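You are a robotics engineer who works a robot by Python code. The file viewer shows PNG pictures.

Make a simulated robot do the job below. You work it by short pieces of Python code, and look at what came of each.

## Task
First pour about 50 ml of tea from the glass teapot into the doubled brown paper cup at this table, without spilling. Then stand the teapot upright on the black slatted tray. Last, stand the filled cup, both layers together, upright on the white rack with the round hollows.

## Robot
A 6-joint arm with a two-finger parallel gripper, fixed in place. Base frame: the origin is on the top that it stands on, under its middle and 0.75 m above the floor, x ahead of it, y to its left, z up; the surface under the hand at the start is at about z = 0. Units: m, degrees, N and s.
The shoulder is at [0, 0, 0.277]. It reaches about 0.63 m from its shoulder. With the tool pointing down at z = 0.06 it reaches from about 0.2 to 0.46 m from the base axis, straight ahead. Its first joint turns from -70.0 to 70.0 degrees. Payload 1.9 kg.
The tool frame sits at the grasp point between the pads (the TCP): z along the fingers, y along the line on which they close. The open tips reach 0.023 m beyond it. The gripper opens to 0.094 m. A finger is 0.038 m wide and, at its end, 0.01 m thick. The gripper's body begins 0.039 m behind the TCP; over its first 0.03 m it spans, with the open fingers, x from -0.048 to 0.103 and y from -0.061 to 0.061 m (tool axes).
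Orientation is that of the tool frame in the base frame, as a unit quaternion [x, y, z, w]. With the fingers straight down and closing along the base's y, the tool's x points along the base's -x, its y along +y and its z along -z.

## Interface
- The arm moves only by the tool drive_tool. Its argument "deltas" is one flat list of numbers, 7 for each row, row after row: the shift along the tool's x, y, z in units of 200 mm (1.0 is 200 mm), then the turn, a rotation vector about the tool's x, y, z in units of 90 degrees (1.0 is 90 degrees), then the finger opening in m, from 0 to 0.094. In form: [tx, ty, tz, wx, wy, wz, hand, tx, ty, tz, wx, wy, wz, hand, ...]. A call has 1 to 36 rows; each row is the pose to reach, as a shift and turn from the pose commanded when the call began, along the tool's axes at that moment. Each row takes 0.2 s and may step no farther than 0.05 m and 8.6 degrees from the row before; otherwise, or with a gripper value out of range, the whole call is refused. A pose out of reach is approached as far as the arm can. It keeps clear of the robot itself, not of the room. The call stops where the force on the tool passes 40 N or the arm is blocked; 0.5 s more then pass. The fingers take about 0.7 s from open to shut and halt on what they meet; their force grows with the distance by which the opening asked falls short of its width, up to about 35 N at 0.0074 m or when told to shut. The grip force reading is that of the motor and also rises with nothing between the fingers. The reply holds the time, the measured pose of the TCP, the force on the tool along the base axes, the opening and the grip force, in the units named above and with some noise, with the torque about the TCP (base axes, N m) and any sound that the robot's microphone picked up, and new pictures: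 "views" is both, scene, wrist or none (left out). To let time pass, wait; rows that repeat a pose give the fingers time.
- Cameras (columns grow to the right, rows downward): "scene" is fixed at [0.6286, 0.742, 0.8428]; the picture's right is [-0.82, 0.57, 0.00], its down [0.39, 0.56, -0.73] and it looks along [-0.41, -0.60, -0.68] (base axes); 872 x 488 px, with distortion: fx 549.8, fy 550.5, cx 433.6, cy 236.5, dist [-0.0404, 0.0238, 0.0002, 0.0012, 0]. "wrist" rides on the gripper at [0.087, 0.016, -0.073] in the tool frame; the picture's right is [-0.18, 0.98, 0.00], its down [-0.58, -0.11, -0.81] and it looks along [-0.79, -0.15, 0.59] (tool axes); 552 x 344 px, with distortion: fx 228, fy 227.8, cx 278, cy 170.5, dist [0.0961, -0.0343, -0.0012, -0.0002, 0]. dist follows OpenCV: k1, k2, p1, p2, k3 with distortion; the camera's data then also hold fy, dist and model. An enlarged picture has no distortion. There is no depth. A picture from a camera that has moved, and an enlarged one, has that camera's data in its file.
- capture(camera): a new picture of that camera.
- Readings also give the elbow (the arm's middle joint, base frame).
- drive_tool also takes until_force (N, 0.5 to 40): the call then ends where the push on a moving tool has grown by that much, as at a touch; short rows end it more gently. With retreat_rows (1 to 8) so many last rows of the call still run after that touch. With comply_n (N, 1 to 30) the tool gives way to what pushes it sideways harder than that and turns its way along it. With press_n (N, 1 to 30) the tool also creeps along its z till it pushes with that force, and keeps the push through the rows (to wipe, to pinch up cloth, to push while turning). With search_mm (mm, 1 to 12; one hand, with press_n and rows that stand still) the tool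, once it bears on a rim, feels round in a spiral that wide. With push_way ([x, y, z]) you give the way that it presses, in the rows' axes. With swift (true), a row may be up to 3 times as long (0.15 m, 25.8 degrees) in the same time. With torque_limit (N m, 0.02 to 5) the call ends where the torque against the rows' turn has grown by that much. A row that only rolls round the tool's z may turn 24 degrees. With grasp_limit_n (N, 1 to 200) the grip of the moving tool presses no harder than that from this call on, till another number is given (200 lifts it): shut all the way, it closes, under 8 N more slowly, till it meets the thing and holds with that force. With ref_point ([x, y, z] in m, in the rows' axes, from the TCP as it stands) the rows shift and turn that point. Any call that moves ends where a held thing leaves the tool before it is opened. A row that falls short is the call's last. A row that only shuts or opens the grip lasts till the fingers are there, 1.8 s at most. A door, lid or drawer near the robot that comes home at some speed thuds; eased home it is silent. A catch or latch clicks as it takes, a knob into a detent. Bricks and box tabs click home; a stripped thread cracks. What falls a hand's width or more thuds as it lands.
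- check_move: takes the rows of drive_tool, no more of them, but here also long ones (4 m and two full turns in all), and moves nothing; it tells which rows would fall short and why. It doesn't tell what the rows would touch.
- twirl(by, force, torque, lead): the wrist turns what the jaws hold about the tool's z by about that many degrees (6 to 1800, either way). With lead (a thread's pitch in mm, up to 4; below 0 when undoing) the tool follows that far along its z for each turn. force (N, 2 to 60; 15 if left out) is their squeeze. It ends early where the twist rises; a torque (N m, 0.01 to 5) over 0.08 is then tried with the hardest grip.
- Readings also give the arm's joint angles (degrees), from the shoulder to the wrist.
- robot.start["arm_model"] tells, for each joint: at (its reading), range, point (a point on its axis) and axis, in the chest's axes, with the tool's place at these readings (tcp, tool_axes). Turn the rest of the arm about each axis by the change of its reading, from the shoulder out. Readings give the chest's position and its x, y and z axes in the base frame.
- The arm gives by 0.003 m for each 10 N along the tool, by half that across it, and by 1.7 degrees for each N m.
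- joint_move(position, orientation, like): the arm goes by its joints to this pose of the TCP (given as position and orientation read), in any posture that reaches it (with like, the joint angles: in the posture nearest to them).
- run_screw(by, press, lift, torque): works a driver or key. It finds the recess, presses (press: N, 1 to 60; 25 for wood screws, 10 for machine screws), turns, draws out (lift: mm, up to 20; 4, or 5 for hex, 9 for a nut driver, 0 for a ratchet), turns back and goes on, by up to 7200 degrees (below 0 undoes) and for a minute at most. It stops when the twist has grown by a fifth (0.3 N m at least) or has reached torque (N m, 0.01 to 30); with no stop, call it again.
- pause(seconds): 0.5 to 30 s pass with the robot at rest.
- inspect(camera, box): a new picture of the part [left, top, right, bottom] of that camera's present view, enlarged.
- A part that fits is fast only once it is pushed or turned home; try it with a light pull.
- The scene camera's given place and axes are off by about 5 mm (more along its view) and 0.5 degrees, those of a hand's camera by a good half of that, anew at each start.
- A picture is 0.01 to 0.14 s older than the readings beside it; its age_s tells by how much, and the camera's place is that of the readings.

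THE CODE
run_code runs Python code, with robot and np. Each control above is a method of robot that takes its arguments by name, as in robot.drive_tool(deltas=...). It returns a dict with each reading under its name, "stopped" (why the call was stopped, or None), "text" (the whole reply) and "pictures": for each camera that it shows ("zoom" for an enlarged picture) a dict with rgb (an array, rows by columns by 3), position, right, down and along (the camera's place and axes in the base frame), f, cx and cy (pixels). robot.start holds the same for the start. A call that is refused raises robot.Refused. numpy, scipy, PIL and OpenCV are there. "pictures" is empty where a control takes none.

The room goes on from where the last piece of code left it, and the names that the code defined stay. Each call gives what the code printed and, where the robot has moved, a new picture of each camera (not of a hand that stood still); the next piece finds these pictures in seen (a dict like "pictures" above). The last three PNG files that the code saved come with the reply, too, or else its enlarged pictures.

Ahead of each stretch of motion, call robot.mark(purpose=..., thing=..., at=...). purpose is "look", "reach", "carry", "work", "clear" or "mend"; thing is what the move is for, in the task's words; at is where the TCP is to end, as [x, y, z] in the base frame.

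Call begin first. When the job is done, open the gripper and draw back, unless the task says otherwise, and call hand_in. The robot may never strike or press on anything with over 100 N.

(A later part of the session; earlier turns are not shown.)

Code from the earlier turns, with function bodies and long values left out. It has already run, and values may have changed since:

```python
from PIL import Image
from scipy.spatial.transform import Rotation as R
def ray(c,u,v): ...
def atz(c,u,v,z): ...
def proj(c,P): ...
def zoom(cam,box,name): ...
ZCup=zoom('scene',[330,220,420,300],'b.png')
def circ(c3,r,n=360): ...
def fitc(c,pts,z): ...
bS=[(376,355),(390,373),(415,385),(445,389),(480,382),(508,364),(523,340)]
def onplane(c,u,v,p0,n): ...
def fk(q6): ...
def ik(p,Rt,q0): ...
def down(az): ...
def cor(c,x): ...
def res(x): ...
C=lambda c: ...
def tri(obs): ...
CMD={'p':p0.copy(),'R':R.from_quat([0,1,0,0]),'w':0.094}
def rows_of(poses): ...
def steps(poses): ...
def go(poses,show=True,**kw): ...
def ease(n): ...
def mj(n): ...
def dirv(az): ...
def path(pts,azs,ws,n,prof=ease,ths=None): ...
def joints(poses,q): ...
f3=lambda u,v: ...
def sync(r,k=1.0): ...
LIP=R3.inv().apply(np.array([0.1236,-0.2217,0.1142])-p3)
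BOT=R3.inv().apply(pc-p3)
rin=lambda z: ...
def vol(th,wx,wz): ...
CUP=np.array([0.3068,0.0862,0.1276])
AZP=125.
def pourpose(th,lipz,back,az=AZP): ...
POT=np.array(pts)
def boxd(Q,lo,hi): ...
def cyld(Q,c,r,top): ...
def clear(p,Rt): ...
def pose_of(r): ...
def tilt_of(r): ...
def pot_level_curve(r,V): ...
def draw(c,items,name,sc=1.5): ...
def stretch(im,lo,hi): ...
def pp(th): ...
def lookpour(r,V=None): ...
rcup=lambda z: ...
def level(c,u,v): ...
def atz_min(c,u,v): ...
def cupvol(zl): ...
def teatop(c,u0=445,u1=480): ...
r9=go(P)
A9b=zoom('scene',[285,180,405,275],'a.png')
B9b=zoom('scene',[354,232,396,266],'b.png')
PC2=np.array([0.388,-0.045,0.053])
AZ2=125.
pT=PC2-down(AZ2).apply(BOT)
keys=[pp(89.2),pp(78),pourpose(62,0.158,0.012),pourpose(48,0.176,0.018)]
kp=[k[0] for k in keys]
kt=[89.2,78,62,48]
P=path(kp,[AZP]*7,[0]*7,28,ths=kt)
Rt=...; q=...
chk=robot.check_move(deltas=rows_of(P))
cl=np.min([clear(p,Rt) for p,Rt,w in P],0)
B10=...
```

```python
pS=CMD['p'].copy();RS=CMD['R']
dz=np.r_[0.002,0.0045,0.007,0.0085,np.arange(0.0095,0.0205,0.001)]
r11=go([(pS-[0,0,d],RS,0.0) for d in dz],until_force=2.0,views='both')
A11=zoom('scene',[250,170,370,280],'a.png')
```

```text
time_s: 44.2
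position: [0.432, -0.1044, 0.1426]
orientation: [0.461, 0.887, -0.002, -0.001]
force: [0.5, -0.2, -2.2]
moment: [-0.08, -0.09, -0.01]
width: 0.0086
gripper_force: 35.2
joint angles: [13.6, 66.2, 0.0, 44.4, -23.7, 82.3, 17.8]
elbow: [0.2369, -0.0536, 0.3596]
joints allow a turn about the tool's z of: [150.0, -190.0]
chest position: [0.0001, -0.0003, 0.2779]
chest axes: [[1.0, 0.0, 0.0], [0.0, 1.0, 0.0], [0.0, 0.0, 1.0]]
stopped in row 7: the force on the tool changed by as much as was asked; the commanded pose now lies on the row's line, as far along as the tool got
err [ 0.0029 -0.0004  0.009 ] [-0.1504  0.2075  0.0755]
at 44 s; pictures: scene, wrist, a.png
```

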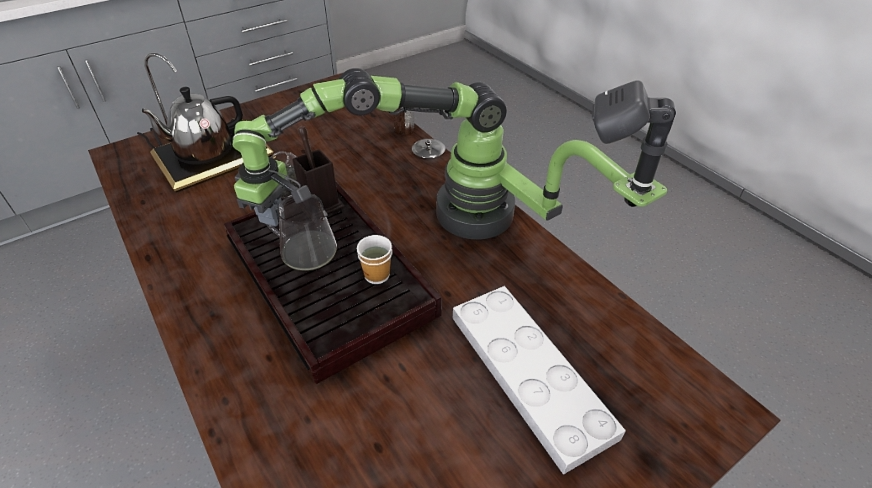

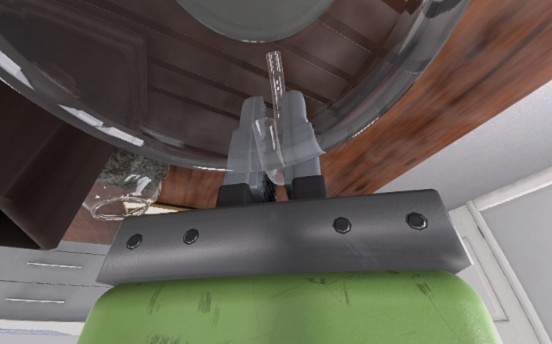

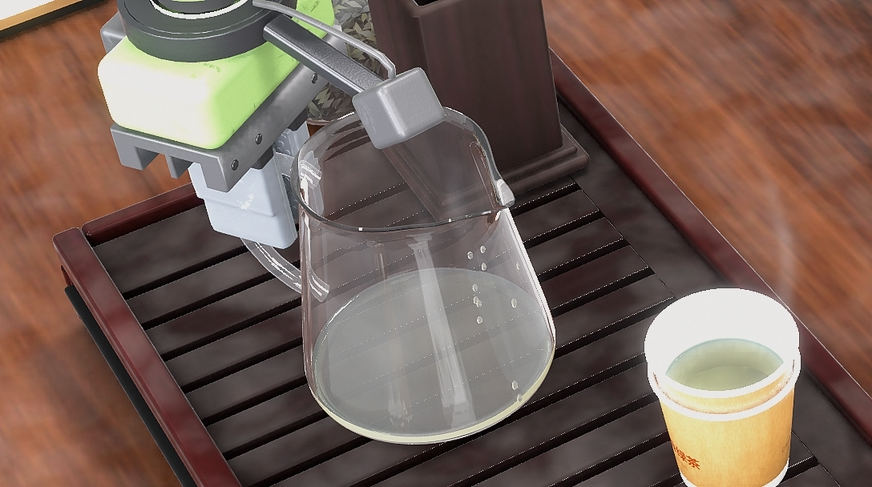

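```python
CMD['p']=np.array([pS[0],pS[1],0.1426])
pS2=CMD['p']-[0,0,0.0008]
r12=go([(pS2,RS,0.0)]*3)
if np.hypot(*r12['moment'][:2])<0.09 or r12['moment'][0]>0:
    robot.mark(purpose='clear',thing='glass teapot',at=list(map(float,pS2+[0,0,0.08])))
    r13=go([(pS2,RS,w) for w in (0.012,0.024,0.036)],views='both')
    A13=zoom('scene',[250,170,370,280],'a.png')
```

```text
time_s: 44.9
position: [0.4321, -0.1043, 0.1426]
orientation: [0.461, 0.887, -0.002, -0.001]
force: [0.2, 0.1, -2.5]
mean force: [-0.33, -0.54, -2.0]
moment: [-0.14, -0.05, 0.03]
width: 0.0086
gripper_force: 34.8
joint angles: [13.6, 66.2, 0.0, 44.4, -23.7, 82.3, 17.8]
elbow: [0.2369, -0.0536, 0.3596]
joints allow a turn about the tool's z of: [150.0, -190.0]
chest position: [0.0001, -0.0003, 0.2779]
chest axes: [[1.0, 0.0, 0.0], [0.0, 1.0, 0.0], [0.0, 0.0, 1.0]]
err [ 0.003  -0.0003  0.0008] [-0.1504  0.2075  0.0755]
at 45 s; pictures: scene, wrist
```

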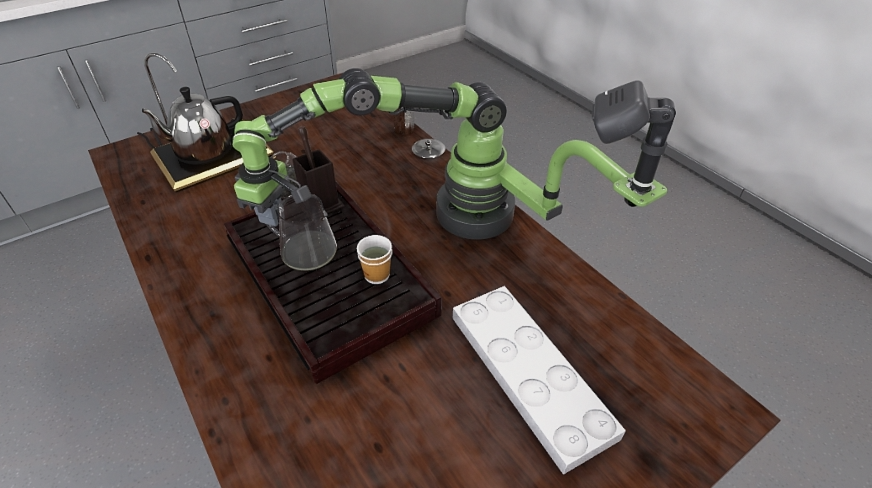

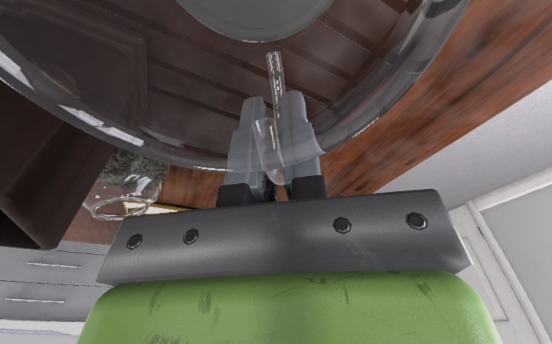

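```python
pS3=CMD['p'].copy()
r12=go([(pS3-[0,0,d],RS,0.0) for d in np.arange(0.0008,0.0065,0.0008)],until_force=2.8,views='both')
```

```text
time_s: 46.1
position: [0.4319, -0.104, 0.1424]
orientation: [0.461, 0.887, -0.001, -0.001]
force: [-0.4, -0.1, -1.8]
moment: [-0.1, -0.05, -0.01]
width: 0.0086
gripper_force: 35.0
joint angles: [13.6, 66.2, 0.0, 44.5, -23.6, 82.2, 17.8]
elbow: [0.2369, -0.0536, 0.3596]
joints allow a turn about the tool's z of: [150.0, -190.0]
chest position: [0.0001, -0.0003, 0.2779]
chest axes: [[1.0, 0.0, 0.0], [0.0, 1.0, 0.0], [0.0, 0.0, 1.0]]
stopped in row 4: the force on the tool changed by as much as was asked; the commanded pose now lies on the row's line, as far along as the tool got
err [0.0028 0.     0.007 ] [-0.0487  0.1546  0.0755]
at 46 s; pictures: scene, wrist
```

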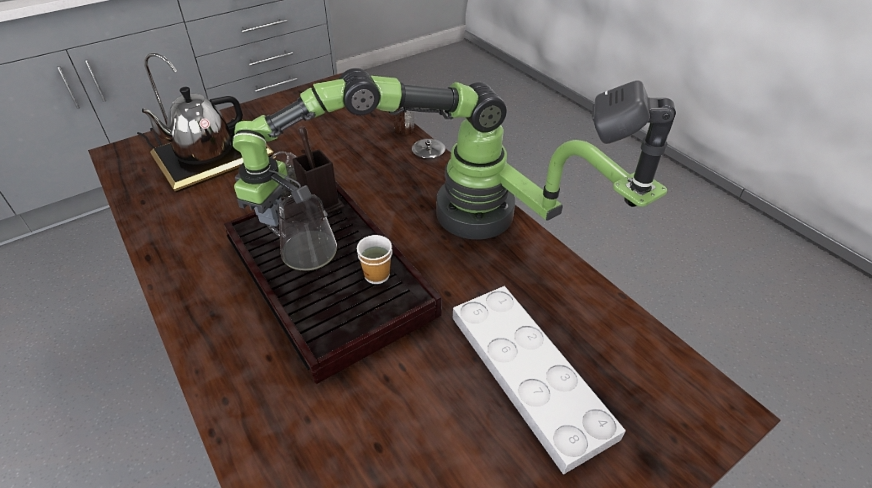

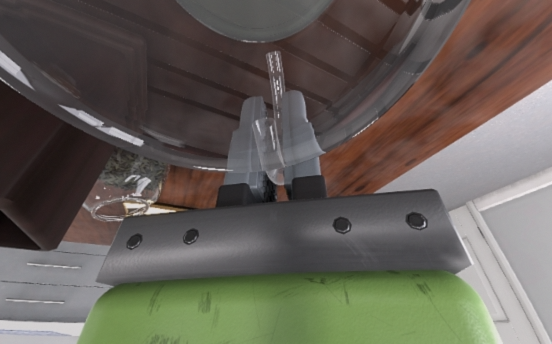

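```python
CMD['p']=np.array([pS[0],pS[1],0.1424]);pS4=CMD['p'].copy()
orim=[(184,310),(196,355),(235,410),(300,452),(360,469),(420,474),(500,463),(580,430),(640,378),(672,330),(681,285)]
for zz in (0.113,0.115,0.117): print(zz,fitc(C(B10),orim,zz))
robot.mark(purpose='clear',thing='glass teapot',at=list(map(float,pS4+[-0.004,0.005,0.068])))
P=[(pS4,RS,w) for w in (0.012,0.024,0.036,0.04)]+path([pS4,pS4+[0,0,0.04],pS4+[-0.004,0.005,0.068]],[AZ2]*3,[0.04,0.045,0.055],7)
chk=robot.check_move(deltas=rows_of(P));print(chk['text'])
if 'every row is in reach' in chk['text']:
    r13=go(P,views='both')
    A13=zoom('scene',[235,140,385,280],'a.png')
```

```text
0.113 (array([0.3068, 0.0856, 0.0319]), np.float64(0.00041875236468030125))
0.115 (array([0.3077, 0.0874, 0.0318]), np.float64(0.00041759074634777765))
0.117 (array([0.3086, 0.0892, 0.0317]), np.float64(0.00041642912803512705))
every row is in reach
time_s: 49.5
position: [0.4273, -0.0985, 0.2115]
orientation: [0.462, 0.887, 0.0, -0.003]
force: [-0.6, 0.7, 0.2]
moment: [0.03, 0.01, 0.05]
width: 0.0563
gripper_force: 0.1
joint angles: [13.1, 59.9, 0.0, 38.6, -29.9, 98.2, 11.9]
elbow: [0.2325, -0.0556, 0.3847]
joints allow a turn about the tool's z of: [160.0, -180.0]
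chest position: [0.0001, -0.0003, 0.2779]
chest axes: [[1.0, 0.0, 0.0], [0.0, 1.0, 0.0], [0.0, 0.0, 1.0]]
err [0.0022 0.0005 0.0011] [ 0.1587  0.3049 -0.0261]
at 50 s; pictures: scene, wrist, a.png
```

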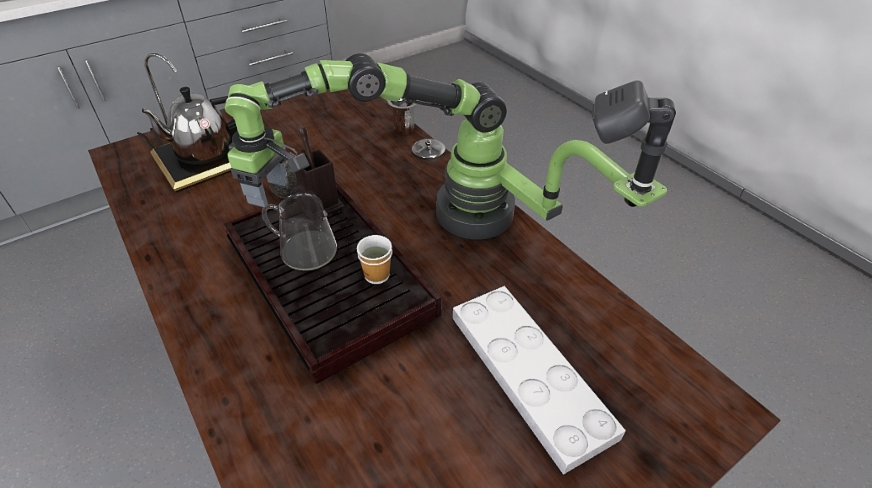

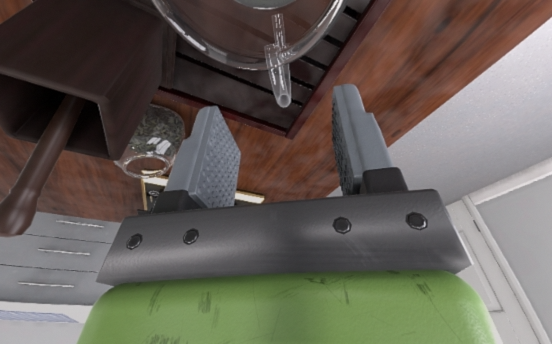

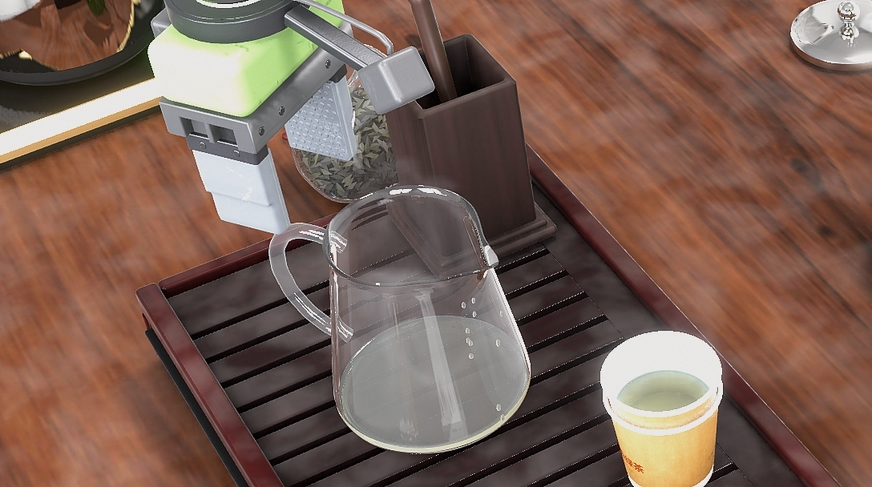

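```python
CMD['p']=CMD['p']+[0.0015,0,0]
GC=np.array([0.307,0.0862,0.117])
P=path([CMD['p'],[0.385,-0.03,0.232],[0.322,0.066,0.218],GC+[0,0,0.058],GC],[AZ2,145,175,180,180],[0.055,0.08,0.092,0.092,0.092],20)
print(steps(P))
POTW=pose_of(r12)[0]+pose_of(r12)[1].apply(POT)
def handclear(p,Rt,w):
    Q=Rt.inv().apply(POTW-p)
    return min(boxd(Q,[-0.02,-w/2-0.014,-0.04],[0.02,w/2+0.014,0.023]),boxd(Q,[-0.048,-0.061,-0.1],[0.103,0.061,-0.039]))
hc=[handclear(*a) for a in P];print(np.round(hc,3))
chk=robot.check_move(deltas=rows_of(P));print(chk['text'])
if min(hc)>0.012 and 'every row is in reach' in chk['text']:
    robot.mark(purpose='reach',thing='doubled brown paper cup',at=list(map(float,GC)))
    r14=go(P,views='both')
    A14=zoom('scene',[320,190,430,295],'a.png')
    W14=r14['pictures']['wrist']
    draw(W14,[(circ(CUP,0.0322,90),(255,0,0)),(circ([*CUP[:2],0.1138],0.0322,90),(0,0,255))],'b.png',sc=2.5)
```

```text
[0.0249 6.7052]
[0.014 0.017 0.02  0.025 0.03  0.033 0.035 0.034 0.032 0.03  0.032 0.035
 0.034 0.039 0.04  0.032 0.025 0.024 0.024 0.024]
every row is in reach
time_s: 53.9
position: [0.3062, 0.0865, 0.1183]
orientation: [0.003, 1.0, 0.001, 0.001]
force: [0.7, 0.0, 0.6]
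moment: [0.04, 0.04, 0.02]
width: 0.091
gripper_force: 0.1
joint angles: [-15.7, 43.3, 0.0, 106.1, -8.9, 35.3, 6.8]
elbow: [0.1888, 0.0519, 0.4456]
joints allow a turn about the tool's z of: [160.0, -180.0]
chest position: [0.0001, -0.0003, 0.2779]
chest axes: [[1.0, 0.0, 0.0], [0.0, 1.0, 0.0], [0.0, 0.0, 1.0]]
err [-0.0008  0.0003  0.0013] [ 0.1146 -0.1146 -0.3438]
at 54 s; pictures: scene, wrist, a.png, b.png
```

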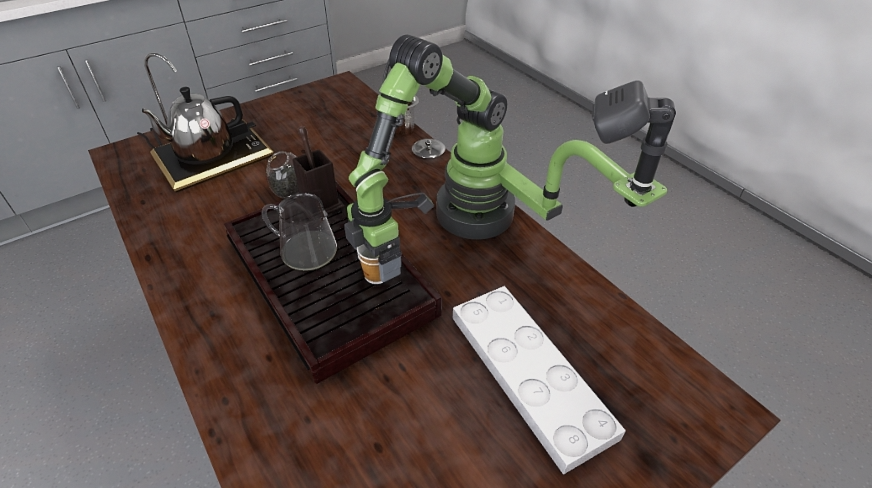

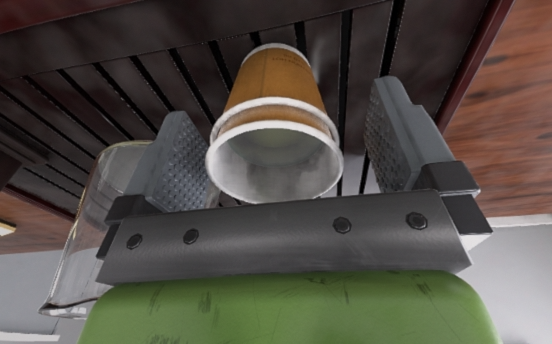

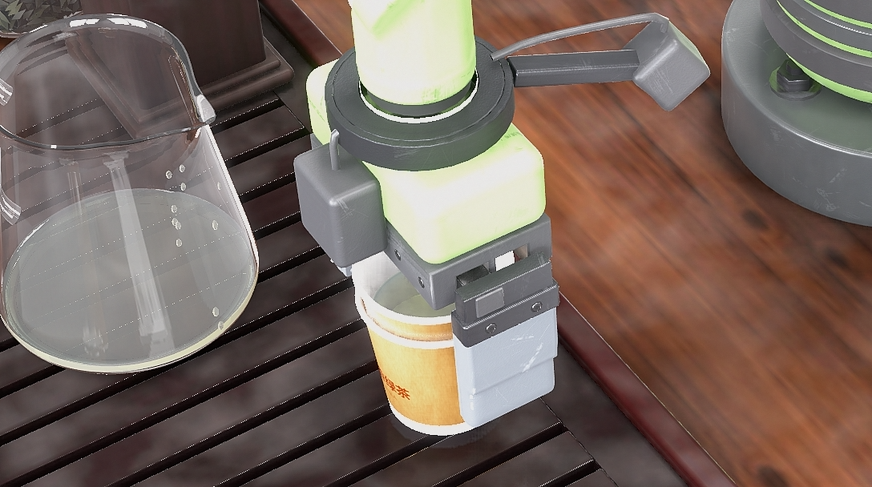

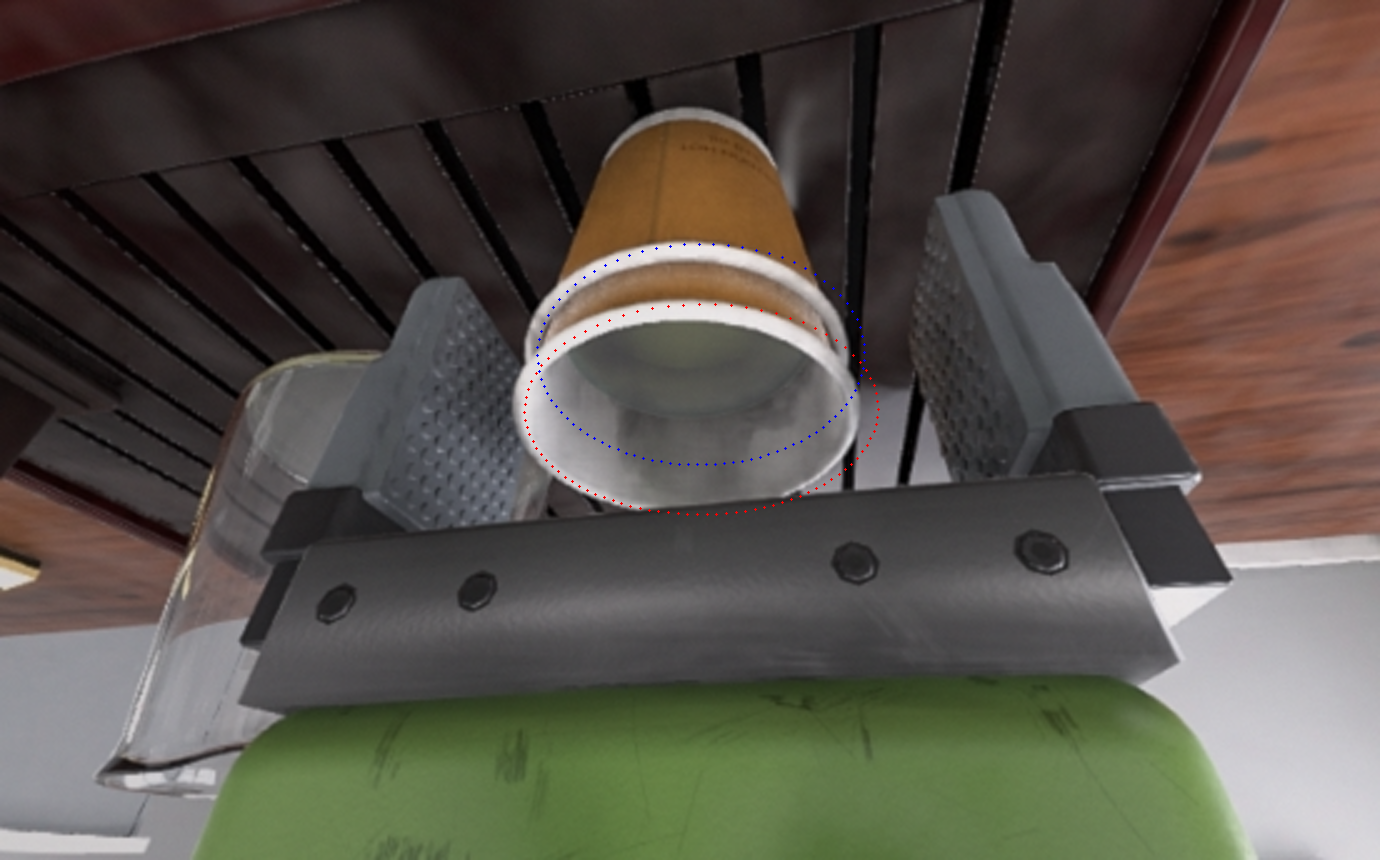

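```python
p14,R14=pose_of(r14)
ZW14=zoom('wrist',[140,30,420,215],'a.png')
F=[p14+R14.apply([x,y*0.0455,z_]) for x in (-0.019,0.019) for y in (-1,1) for z_ in np.linspace(-0.023,0.023,24)]+[p14+R14.apply([x,y*0.0455,0.023]) for x in np.linspace(-0.019,0.019,20) for y in (-1,1)]
draw(ZW14,[(np.array(F),(255,0,0))],'b.png',sc=2.5)
rim14=[(u/2.5-0.3,v/2.5-0.3) for u,v in [(513,405),(525,365),(570,330),(630,308),(700,303),(770,316),(830,350),(858,400),(850,445),(820,481),(540,462),(580,492)]]
bot14=[(u/2.5-0.3,v/2.5-0.3) for u,v in [(605,155),(625,130),(655,113),(690,107),(725,114),(755,133),(775,163)]]
for zz in (0.126,0.1276,0.129): print(zz,fitc(W14,rim14,zz))
print(fitc(W14,bot14,0.0545),fitc(C(ZCup),bS,0.0545))
```

```text
0.126 (array([0.3084, 0.0833, 0.0328]), np.float64(0.000848869685326395))
0.1276 (array([0.3062, 0.0838, 0.032 ]), np.float64(0.0008277469547198837))
0.129 (array([0.3043, 0.0842, 0.0313]), np.float64(0.0008092645657259007))
(array([0.3059, 0.0837, 0.0239]), np.float64(8.529657779951169e-05)) (array([0.3073, 0.0865, 0.0241]), np.float64(0.00014145879763457353))
at 54 s; pictures: a.png, b.png
```

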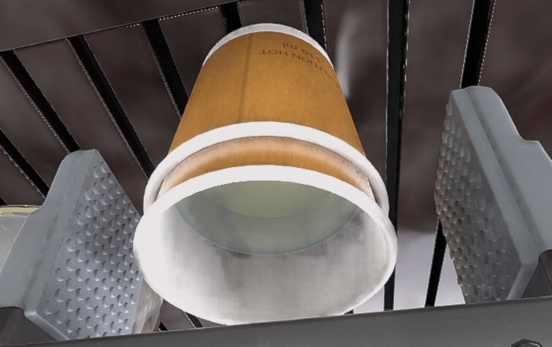

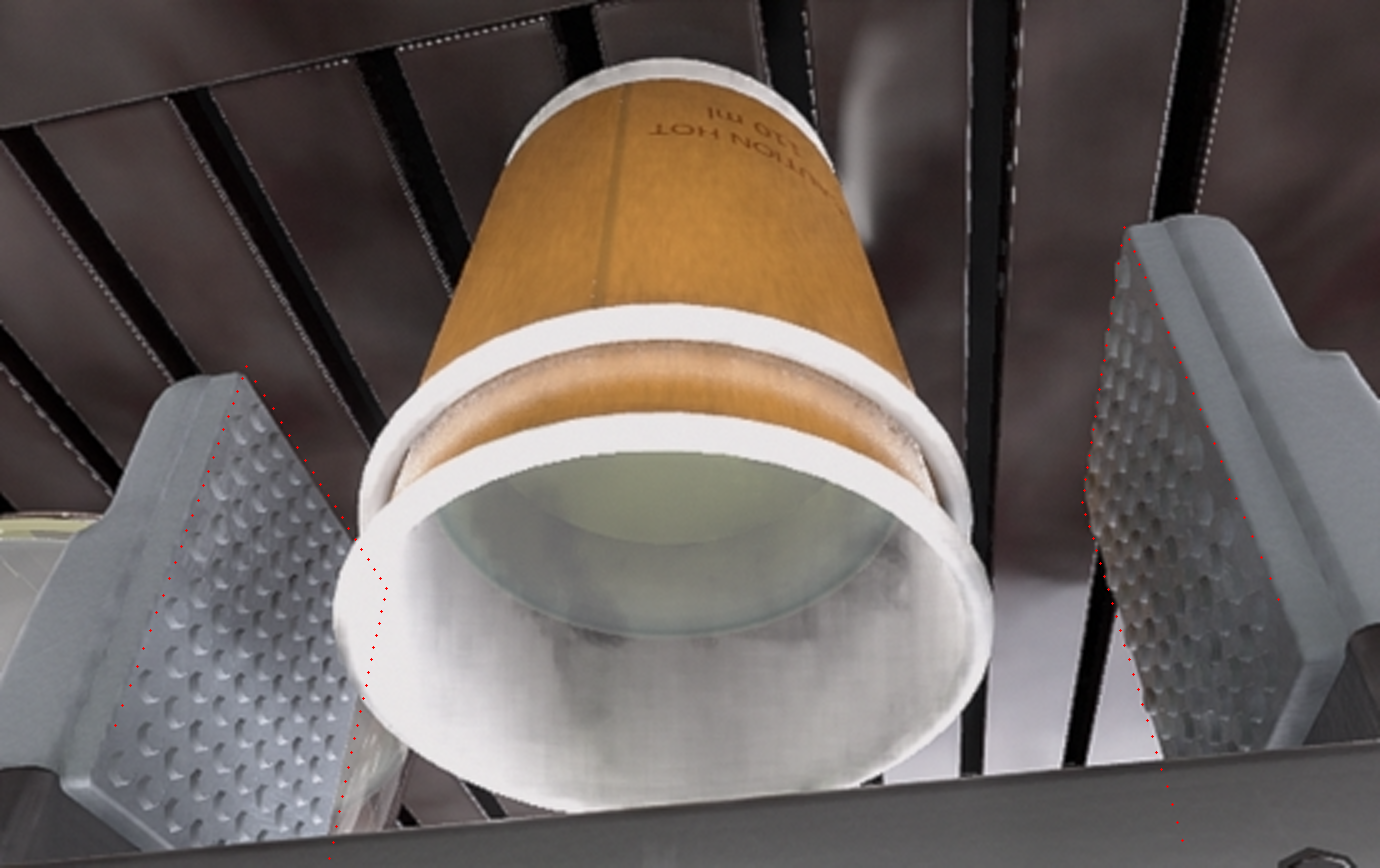

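```python
pC=CMD['p']+[0,-0.0027,0];RC=CMD['R']
r15=go([(pC,RC,0.082),(pC,RC,0.074),(pC,RC,0.0),(pC,RC,0.0),(pC,RC,0.0)],grasp_limit_n=5,views='both')
ZW15=zoom('wrist',[140,30,420,215],'a.png');Image.fromarray(ZW15['rgb']).resize((1104,694),Image.BICUBIC).save('a.png')
A15=zoom('scene',[320,190,430,295],'b.png')
```

```text
time_s: 56.5
position: [0.3064, 0.0836, 0.119]
orientation: [0.003, 1.0, 0.001, 0.001]
force: [-1.2, -0.5, -0.3]
mean force: [-0.06, -0.25, 0.33]
moment: [0.01, 0.02, 0.0]
width: 0.062
gripper_force: 3.1
joint angles: [-15.2, 43.2, 0.0, 106.3, -8.8, 35.2, 6.3]
elbow: [0.1848, 0.0489, 0.4489]
joints allow a turn about the tool's z of: [160.0, -180.0]
chest position: [0.0001, -0.0003, 0.2779]
chest axes: [[1.0, 0.0, 0.0], [0.0, 1.0, 0.0], [0.0, 0.0, 1.0]]
err [-0.0006  0.0001  0.002 ] [ 0.1146 -0.1146 -0.3438]
at 57 s; pictures: scene, wrist, a.png, b.png
```

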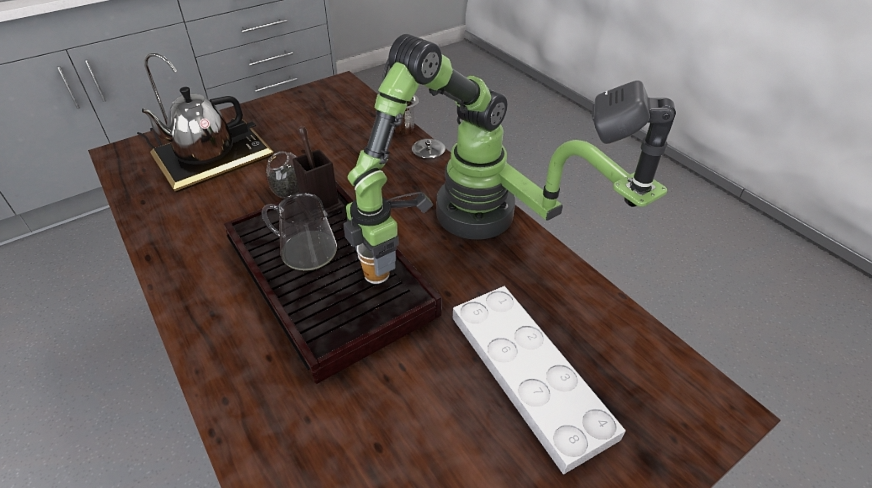

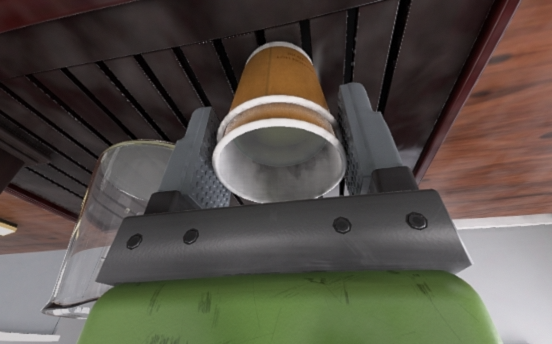

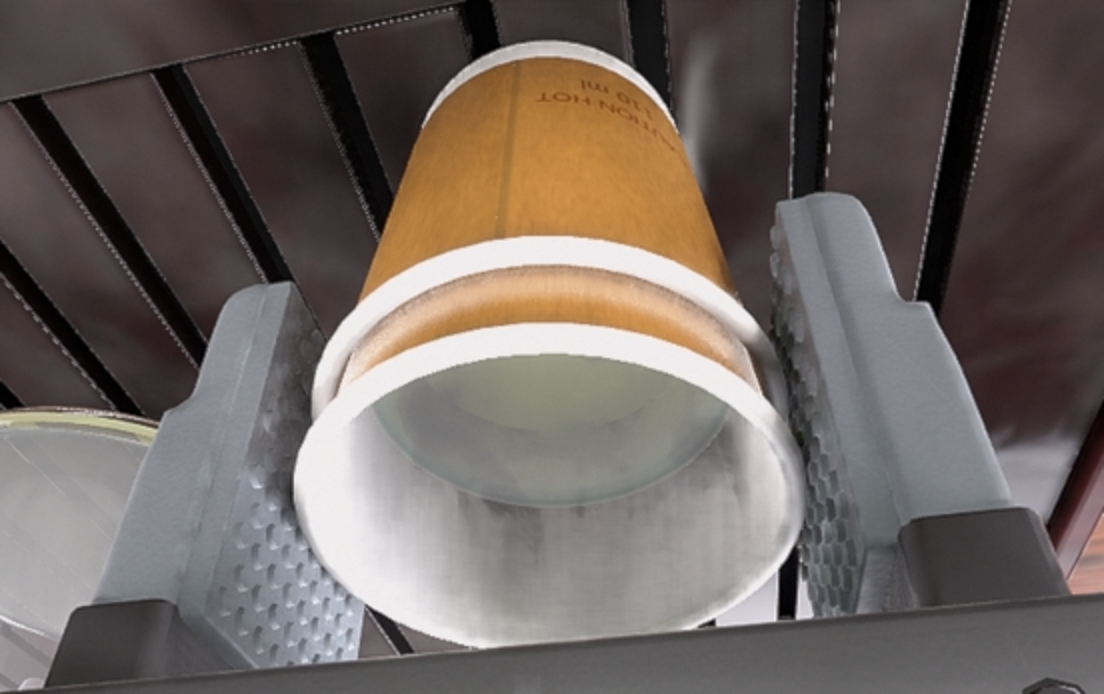

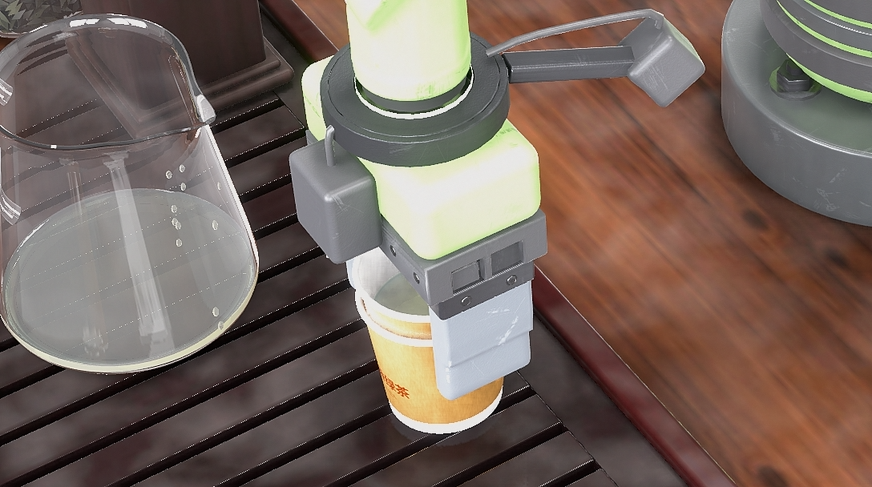

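```python
H5=np.array([0.195,0.250,0.03])
robot.mark(purpose='carry',thing='filled doubled paper cup',at=[0.195,0.250,0.088])
r16=go([(pC+[0,0,0.026*u],RC,0.0) for u in ease(6)],views='both')
ZW16=zoom('wrist',[140,30,420,215],'a.png');Image.fromarray(ZW16['rgb']).resize((1104,694),Image.BICUBIC).save('a.png')
A16=zoom('scene',[320,190,430,295],'b.png')
ZR2=zoom('scene',[448,285,520,330],'c.png')
```

```text
time_s: 58.1
position: [0.3057, 0.0832, 0.1444]
orientation: [0.003, 1.0, 0.001, 0.001]
force: [-0.4, -0.4, -0.1]
moment: [0.01, 0.01, 0.04]
width: 0.0604
gripper_force: 3.2
joint angles: [-15.1, 38.8, 0.0, 106.0, -10.4, 40.8, 4.8]
elbow: [0.1732, 0.0448, 0.4611]
joints allow a turn about the tool's z of: [160.0, -170.0]
chest position: [0.0001, -0.0003, 0.2779]
chest axes: [[1.0, 0.0, 0.0], [0.0, 1.0, 0.0], [0.0, 0.0, 1.0]]
err [-0.0013 -0.0003  0.0014] [ 0.1146 -0.1146 -0.3438]
at 58 s; pictures: scene, wrist, a.png, b.png, c.png
```

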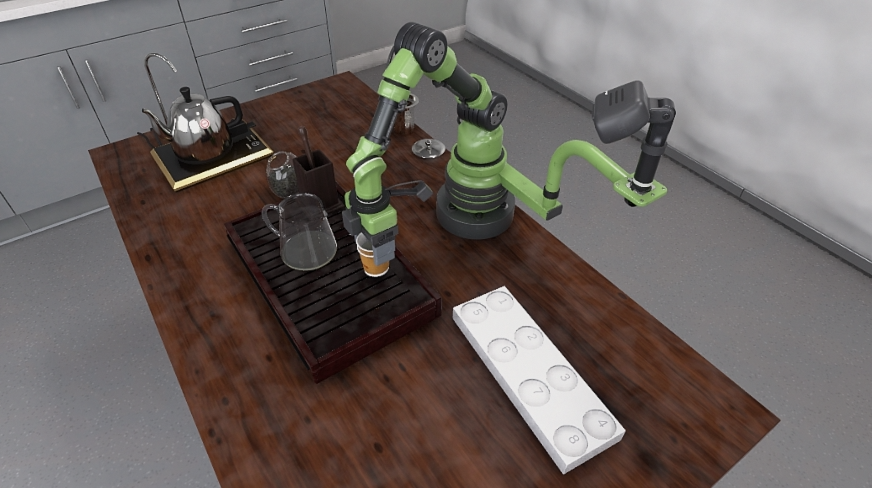

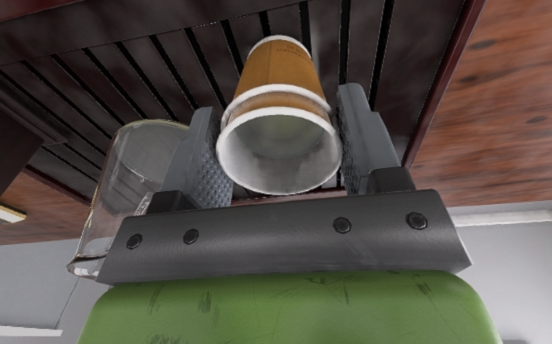

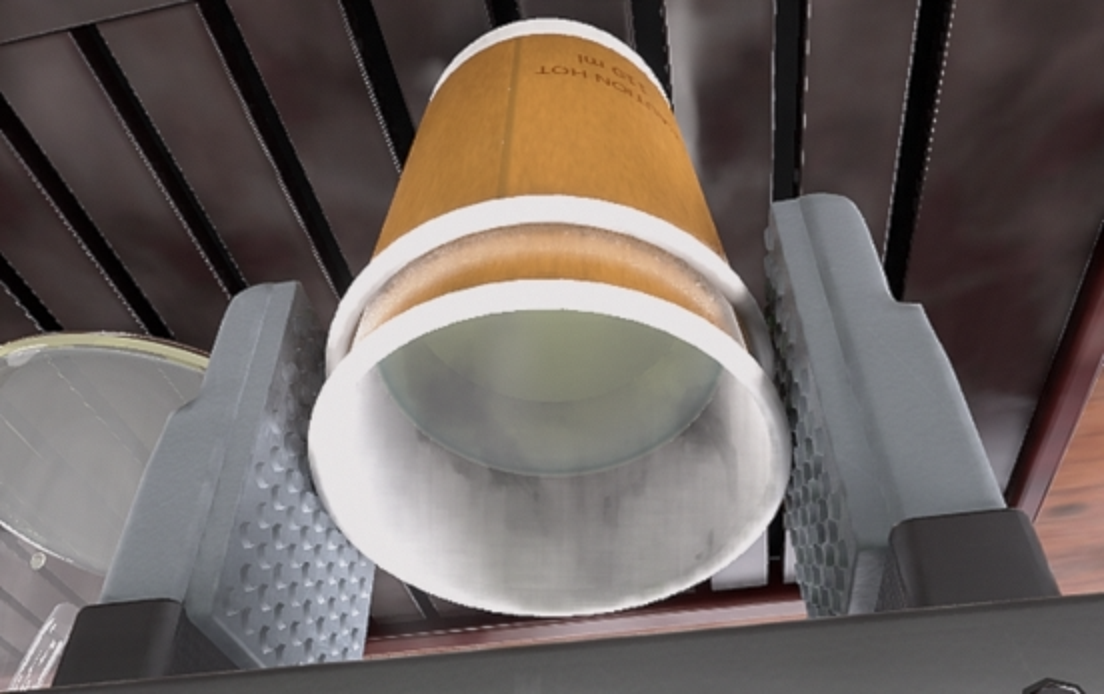

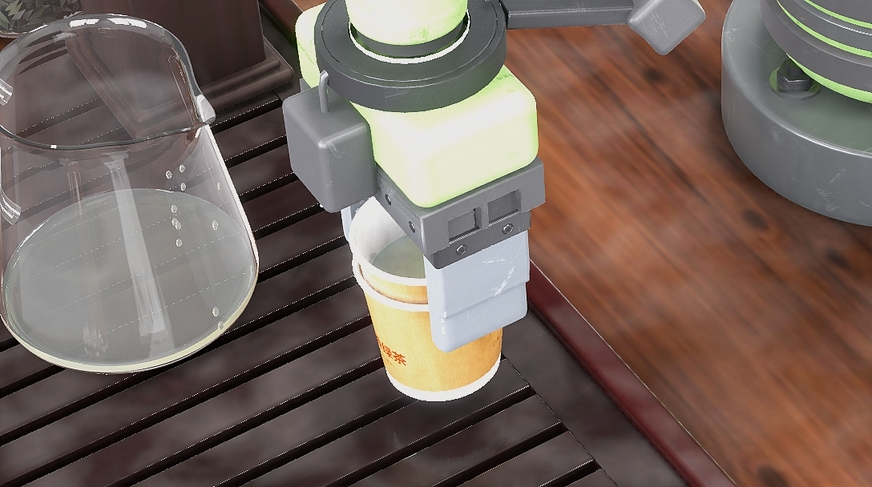

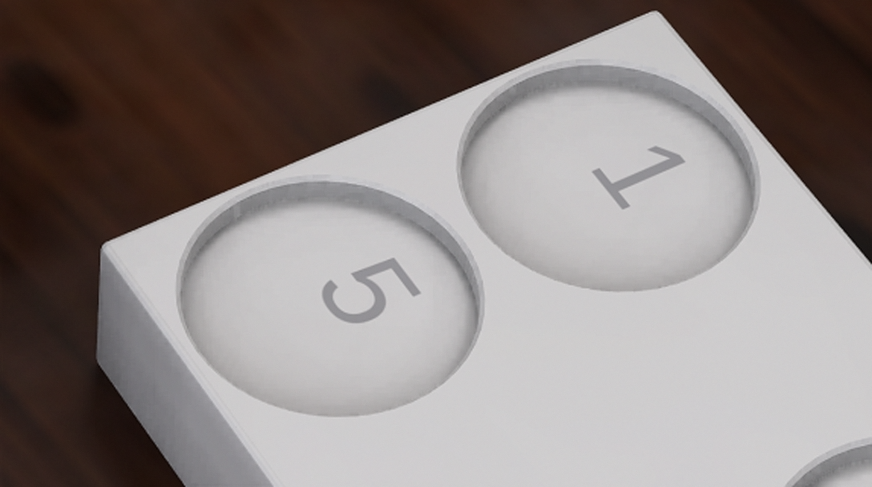

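```python
ZW16b=zoom('wrist',[140,30,420,215],'a.png');Image.fromarray(ZW16b['rgb']).resize((1104,694),Image.BICUBIC).save('a.png')
p16,R16=pose_of(r16)
b15=[(u/2-.25,v/2-.25) for u,v in [(424,118),(445,85),(480,58),(515,44),(550,40),(590,46),(630,66),(660,95),(677,128)]]
b16=[(u/2-.25,v/2-.25) for u,v in [(431,97),(450,63),(480,37),(515,22),(550,18),(590,25),(625,44),(655,74),(672,110)]]
for zz in (0.052,0.0545,0.057):print(zz,fitc(ZW15,b15,zz))
for zz in (0.072,0.075,0.078,0.08):print(zz,fitc(ZW16,b16,zz))
s15=[(389,405),(400,421),(420,431),(445,434),(470,429),(490,417),(502,399)]
s16=[(386,372),(398,388),(418,398),(443,402),(468,397),(488,385),(500,365)]
print(fitc(C(A15),s15,0.0545))
for zz in (0.072,0.075,0.078,0.08):print(zz,fitc(C(A16),s16,zz))
print(np.abs(ZW16b['rgb'].astype(float)-ZW16['rgb']).mean())
```

```text
0.052 (array([0.3078, 0.0833, 0.0233]), np.float64(7.477789156587825e-05))
0.0545 (array([0.3063, 0.0836, 0.0229]), np.float64(7.343874593614824e-05))
0.057 (array([0.3047, 0.0838, 0.0225]), np.float64(7.209960030584231e-05))
0.072 (array([0.3041, 0.083 , 0.0222]), np.float64(0.00019516617822319324))
0.075 (array([0.3023, 0.0833, 0.0218]), np.float64(0.0001911393655570151))
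0.078 (array([0.3005, 0.0836, 0.0213]), np.float64(0.00018711255290576254))
0.08 (array([0.2994, 0.0839, 0.021 ]), np.float64(0.00018442801114829446))
(array([0.3068, 0.0859, 0.0243]), np.float64(0.0001356586719561785))
0.072 (array([0.3058, 0.0848, 0.0239]), np.float64(0.00041889733576546545))
0.075 (array([0.3071, 0.0874, 0.0238]), np.float64(0.00041724809250064457))
0.078 (array([0.3083, 0.09  , 0.0237]), np.float64(0.0004155988491501804))
0.08 (array([0.3092, 0.0917, 0.0237]), np.float64(0.0004144993535862146))
8.98591446351752
at 58 s; pictures: a.png
```

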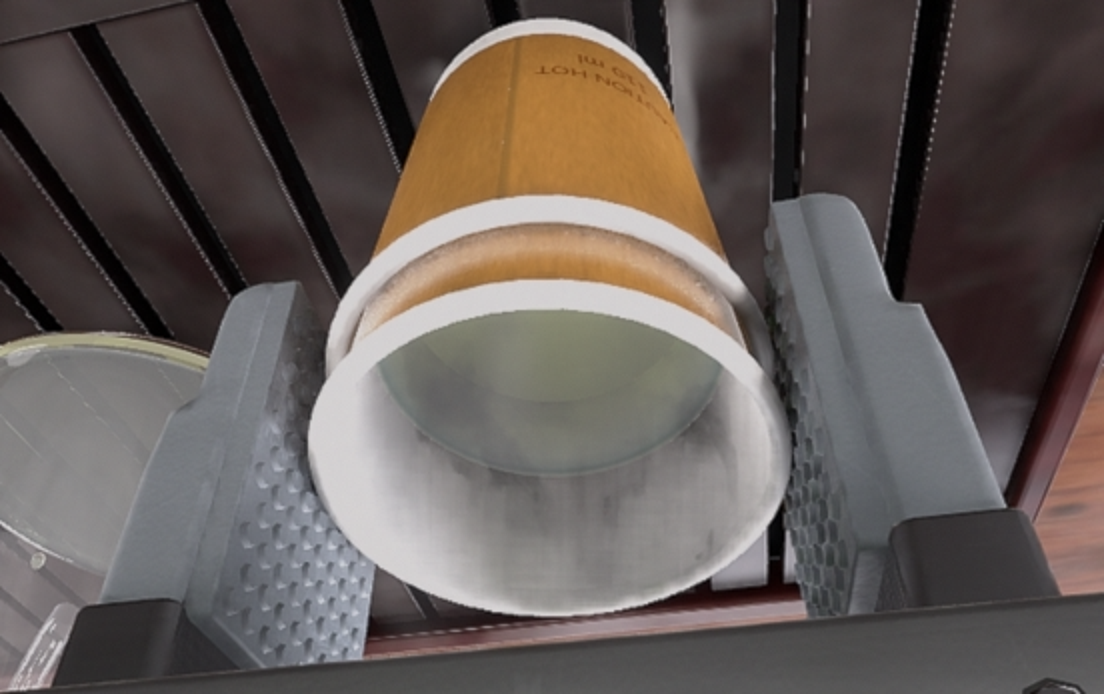

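```python
r17=robot.pause(seconds=1.0);print(r17['text'])
ZW17=zoom('wrist',[140,30,420,215],'a.png');Image.fromarray(ZW17['rgb']).resize((1104,694),Image.BICUBIC).save('a.png')
```

```text
time_s: 59.1
position: [0.3057, 0.0832, 0.1443]
orientation: [0.003, 1.0, 0.001, 0.001]
force: [-0.2, 1.1, 0.4]
mean force: [0.03, -0.48, -0.51]
moment: [0.02, 0.02, 0.0]
width: 0.0602
gripper_force: 3.9
joint angles: [-15.1, 38.8, 0.0, 106.0, -10.4, 40.8, 4.8]
elbow: [0.1732, 0.0448, 0.4611]
chest position: [0.0001, -0.0003, 0.2779]
chest axes: [[1.0, 0.0, 0.0], [0.0, 1.0, 0.0], [0.0, 0.0, 1.0]]
at 59 s; pictures: scene, wrist, a.png
```

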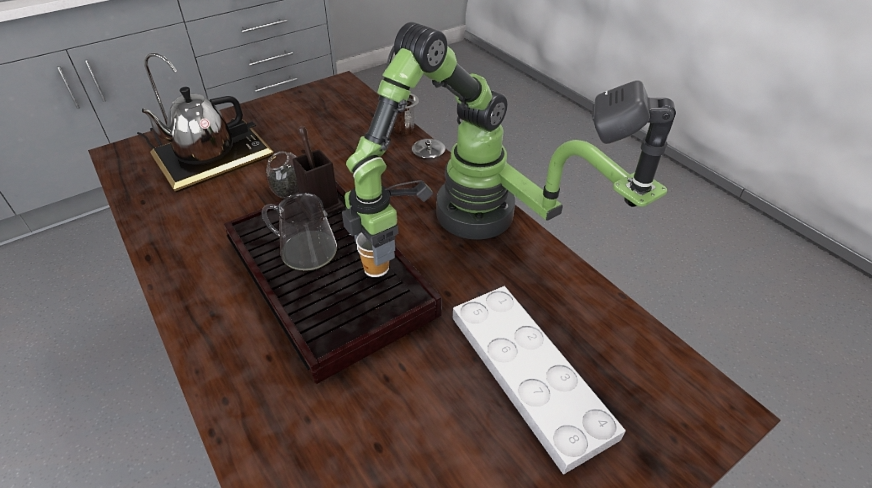

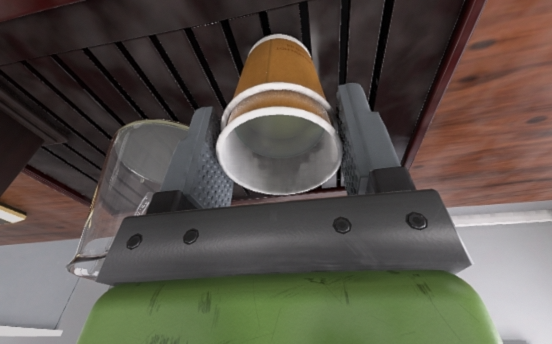

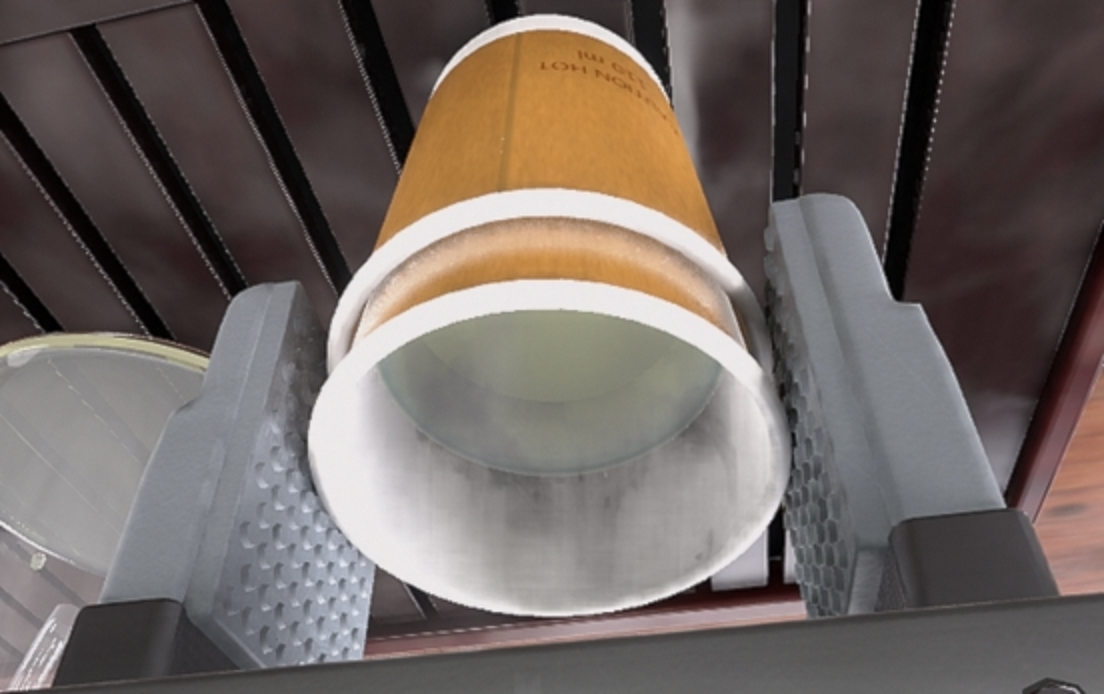

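```python
def edges(c):
    a=c['rgb'][:,272:282].astype(float).mean(1);s_=a[:,2]/a[:,0].clip(1)
    b=a[:,2];th=(b.max()+b[40:80].mean())/2
    return [round(i+(th-b[i])/(b[i+1]-b[i]),1) for i in range(0,150) if (b[i]-th)*(b[i+1]-th)<0]
r18=go([(CMD['p'],RC,0.0)]*3,grasp_limit_n=8)
ZW18=zoom('wrist',[140,30,420,215],'a.png');Image.fromarray(ZW18['rgb']).resize((1104,694),Image.BICUBIC).save('a.png')
for c in (ZW15,ZW16,ZW16b,ZW17,ZW18): print(edges(c))
```

```text
time_s: 59.7
position: [0.3057, 0.0833, 0.1441]
orientation: [0.003, 1.0, 0.001, 0.001]
force: [0.0, -0.5, -1.0]
mean force: [0.18, 0.15, -0.67]
moment: [-0.02, 0.01, 0.02]
width: 0.0595
gripper_force: 5.9
joint angles: [-15.1, 38.8, 0.0, 106.0, -10.4, 40.7, 4.8]
elbow: [0.1711, 0.0488, 0.4615]
joints allow a turn about the tool's z of: [160.0, -170.0]
chest position: [0.0001, -0.0003, 0.2779]
chest axes: [[1.0, 0.0, 0.0], [0.0, 1.0, 0.0], [0.0, 0.0, 1.0]]
err [-0.0013 -0.0002  0.0011] [ 0.1146 -0.1146 -0.3438]
[np.float64(20.4), np.float64(27.7), np.float64(117.4), np.float64(132.1)]
[np.float64(9.0), np.float64(16.4), np.float64(97.1), np.float64(110.8), np.float64(139.3)]
[np.float64(9.0), np.float64(16.4), np.float64(97.1), np.float64(110.8), np.float64(139.3)]
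[np.float64(7.0), np.float64(14.3), np.float64(93.6), np.float64(107.8), np.float64(139.3)]
[np.float64(5.8), np.float64(13.0), np.float64(91.5), np.float64(105.3), np.float64(134.4)]
at 60 s; pictures: scene, wrist, a.png
```

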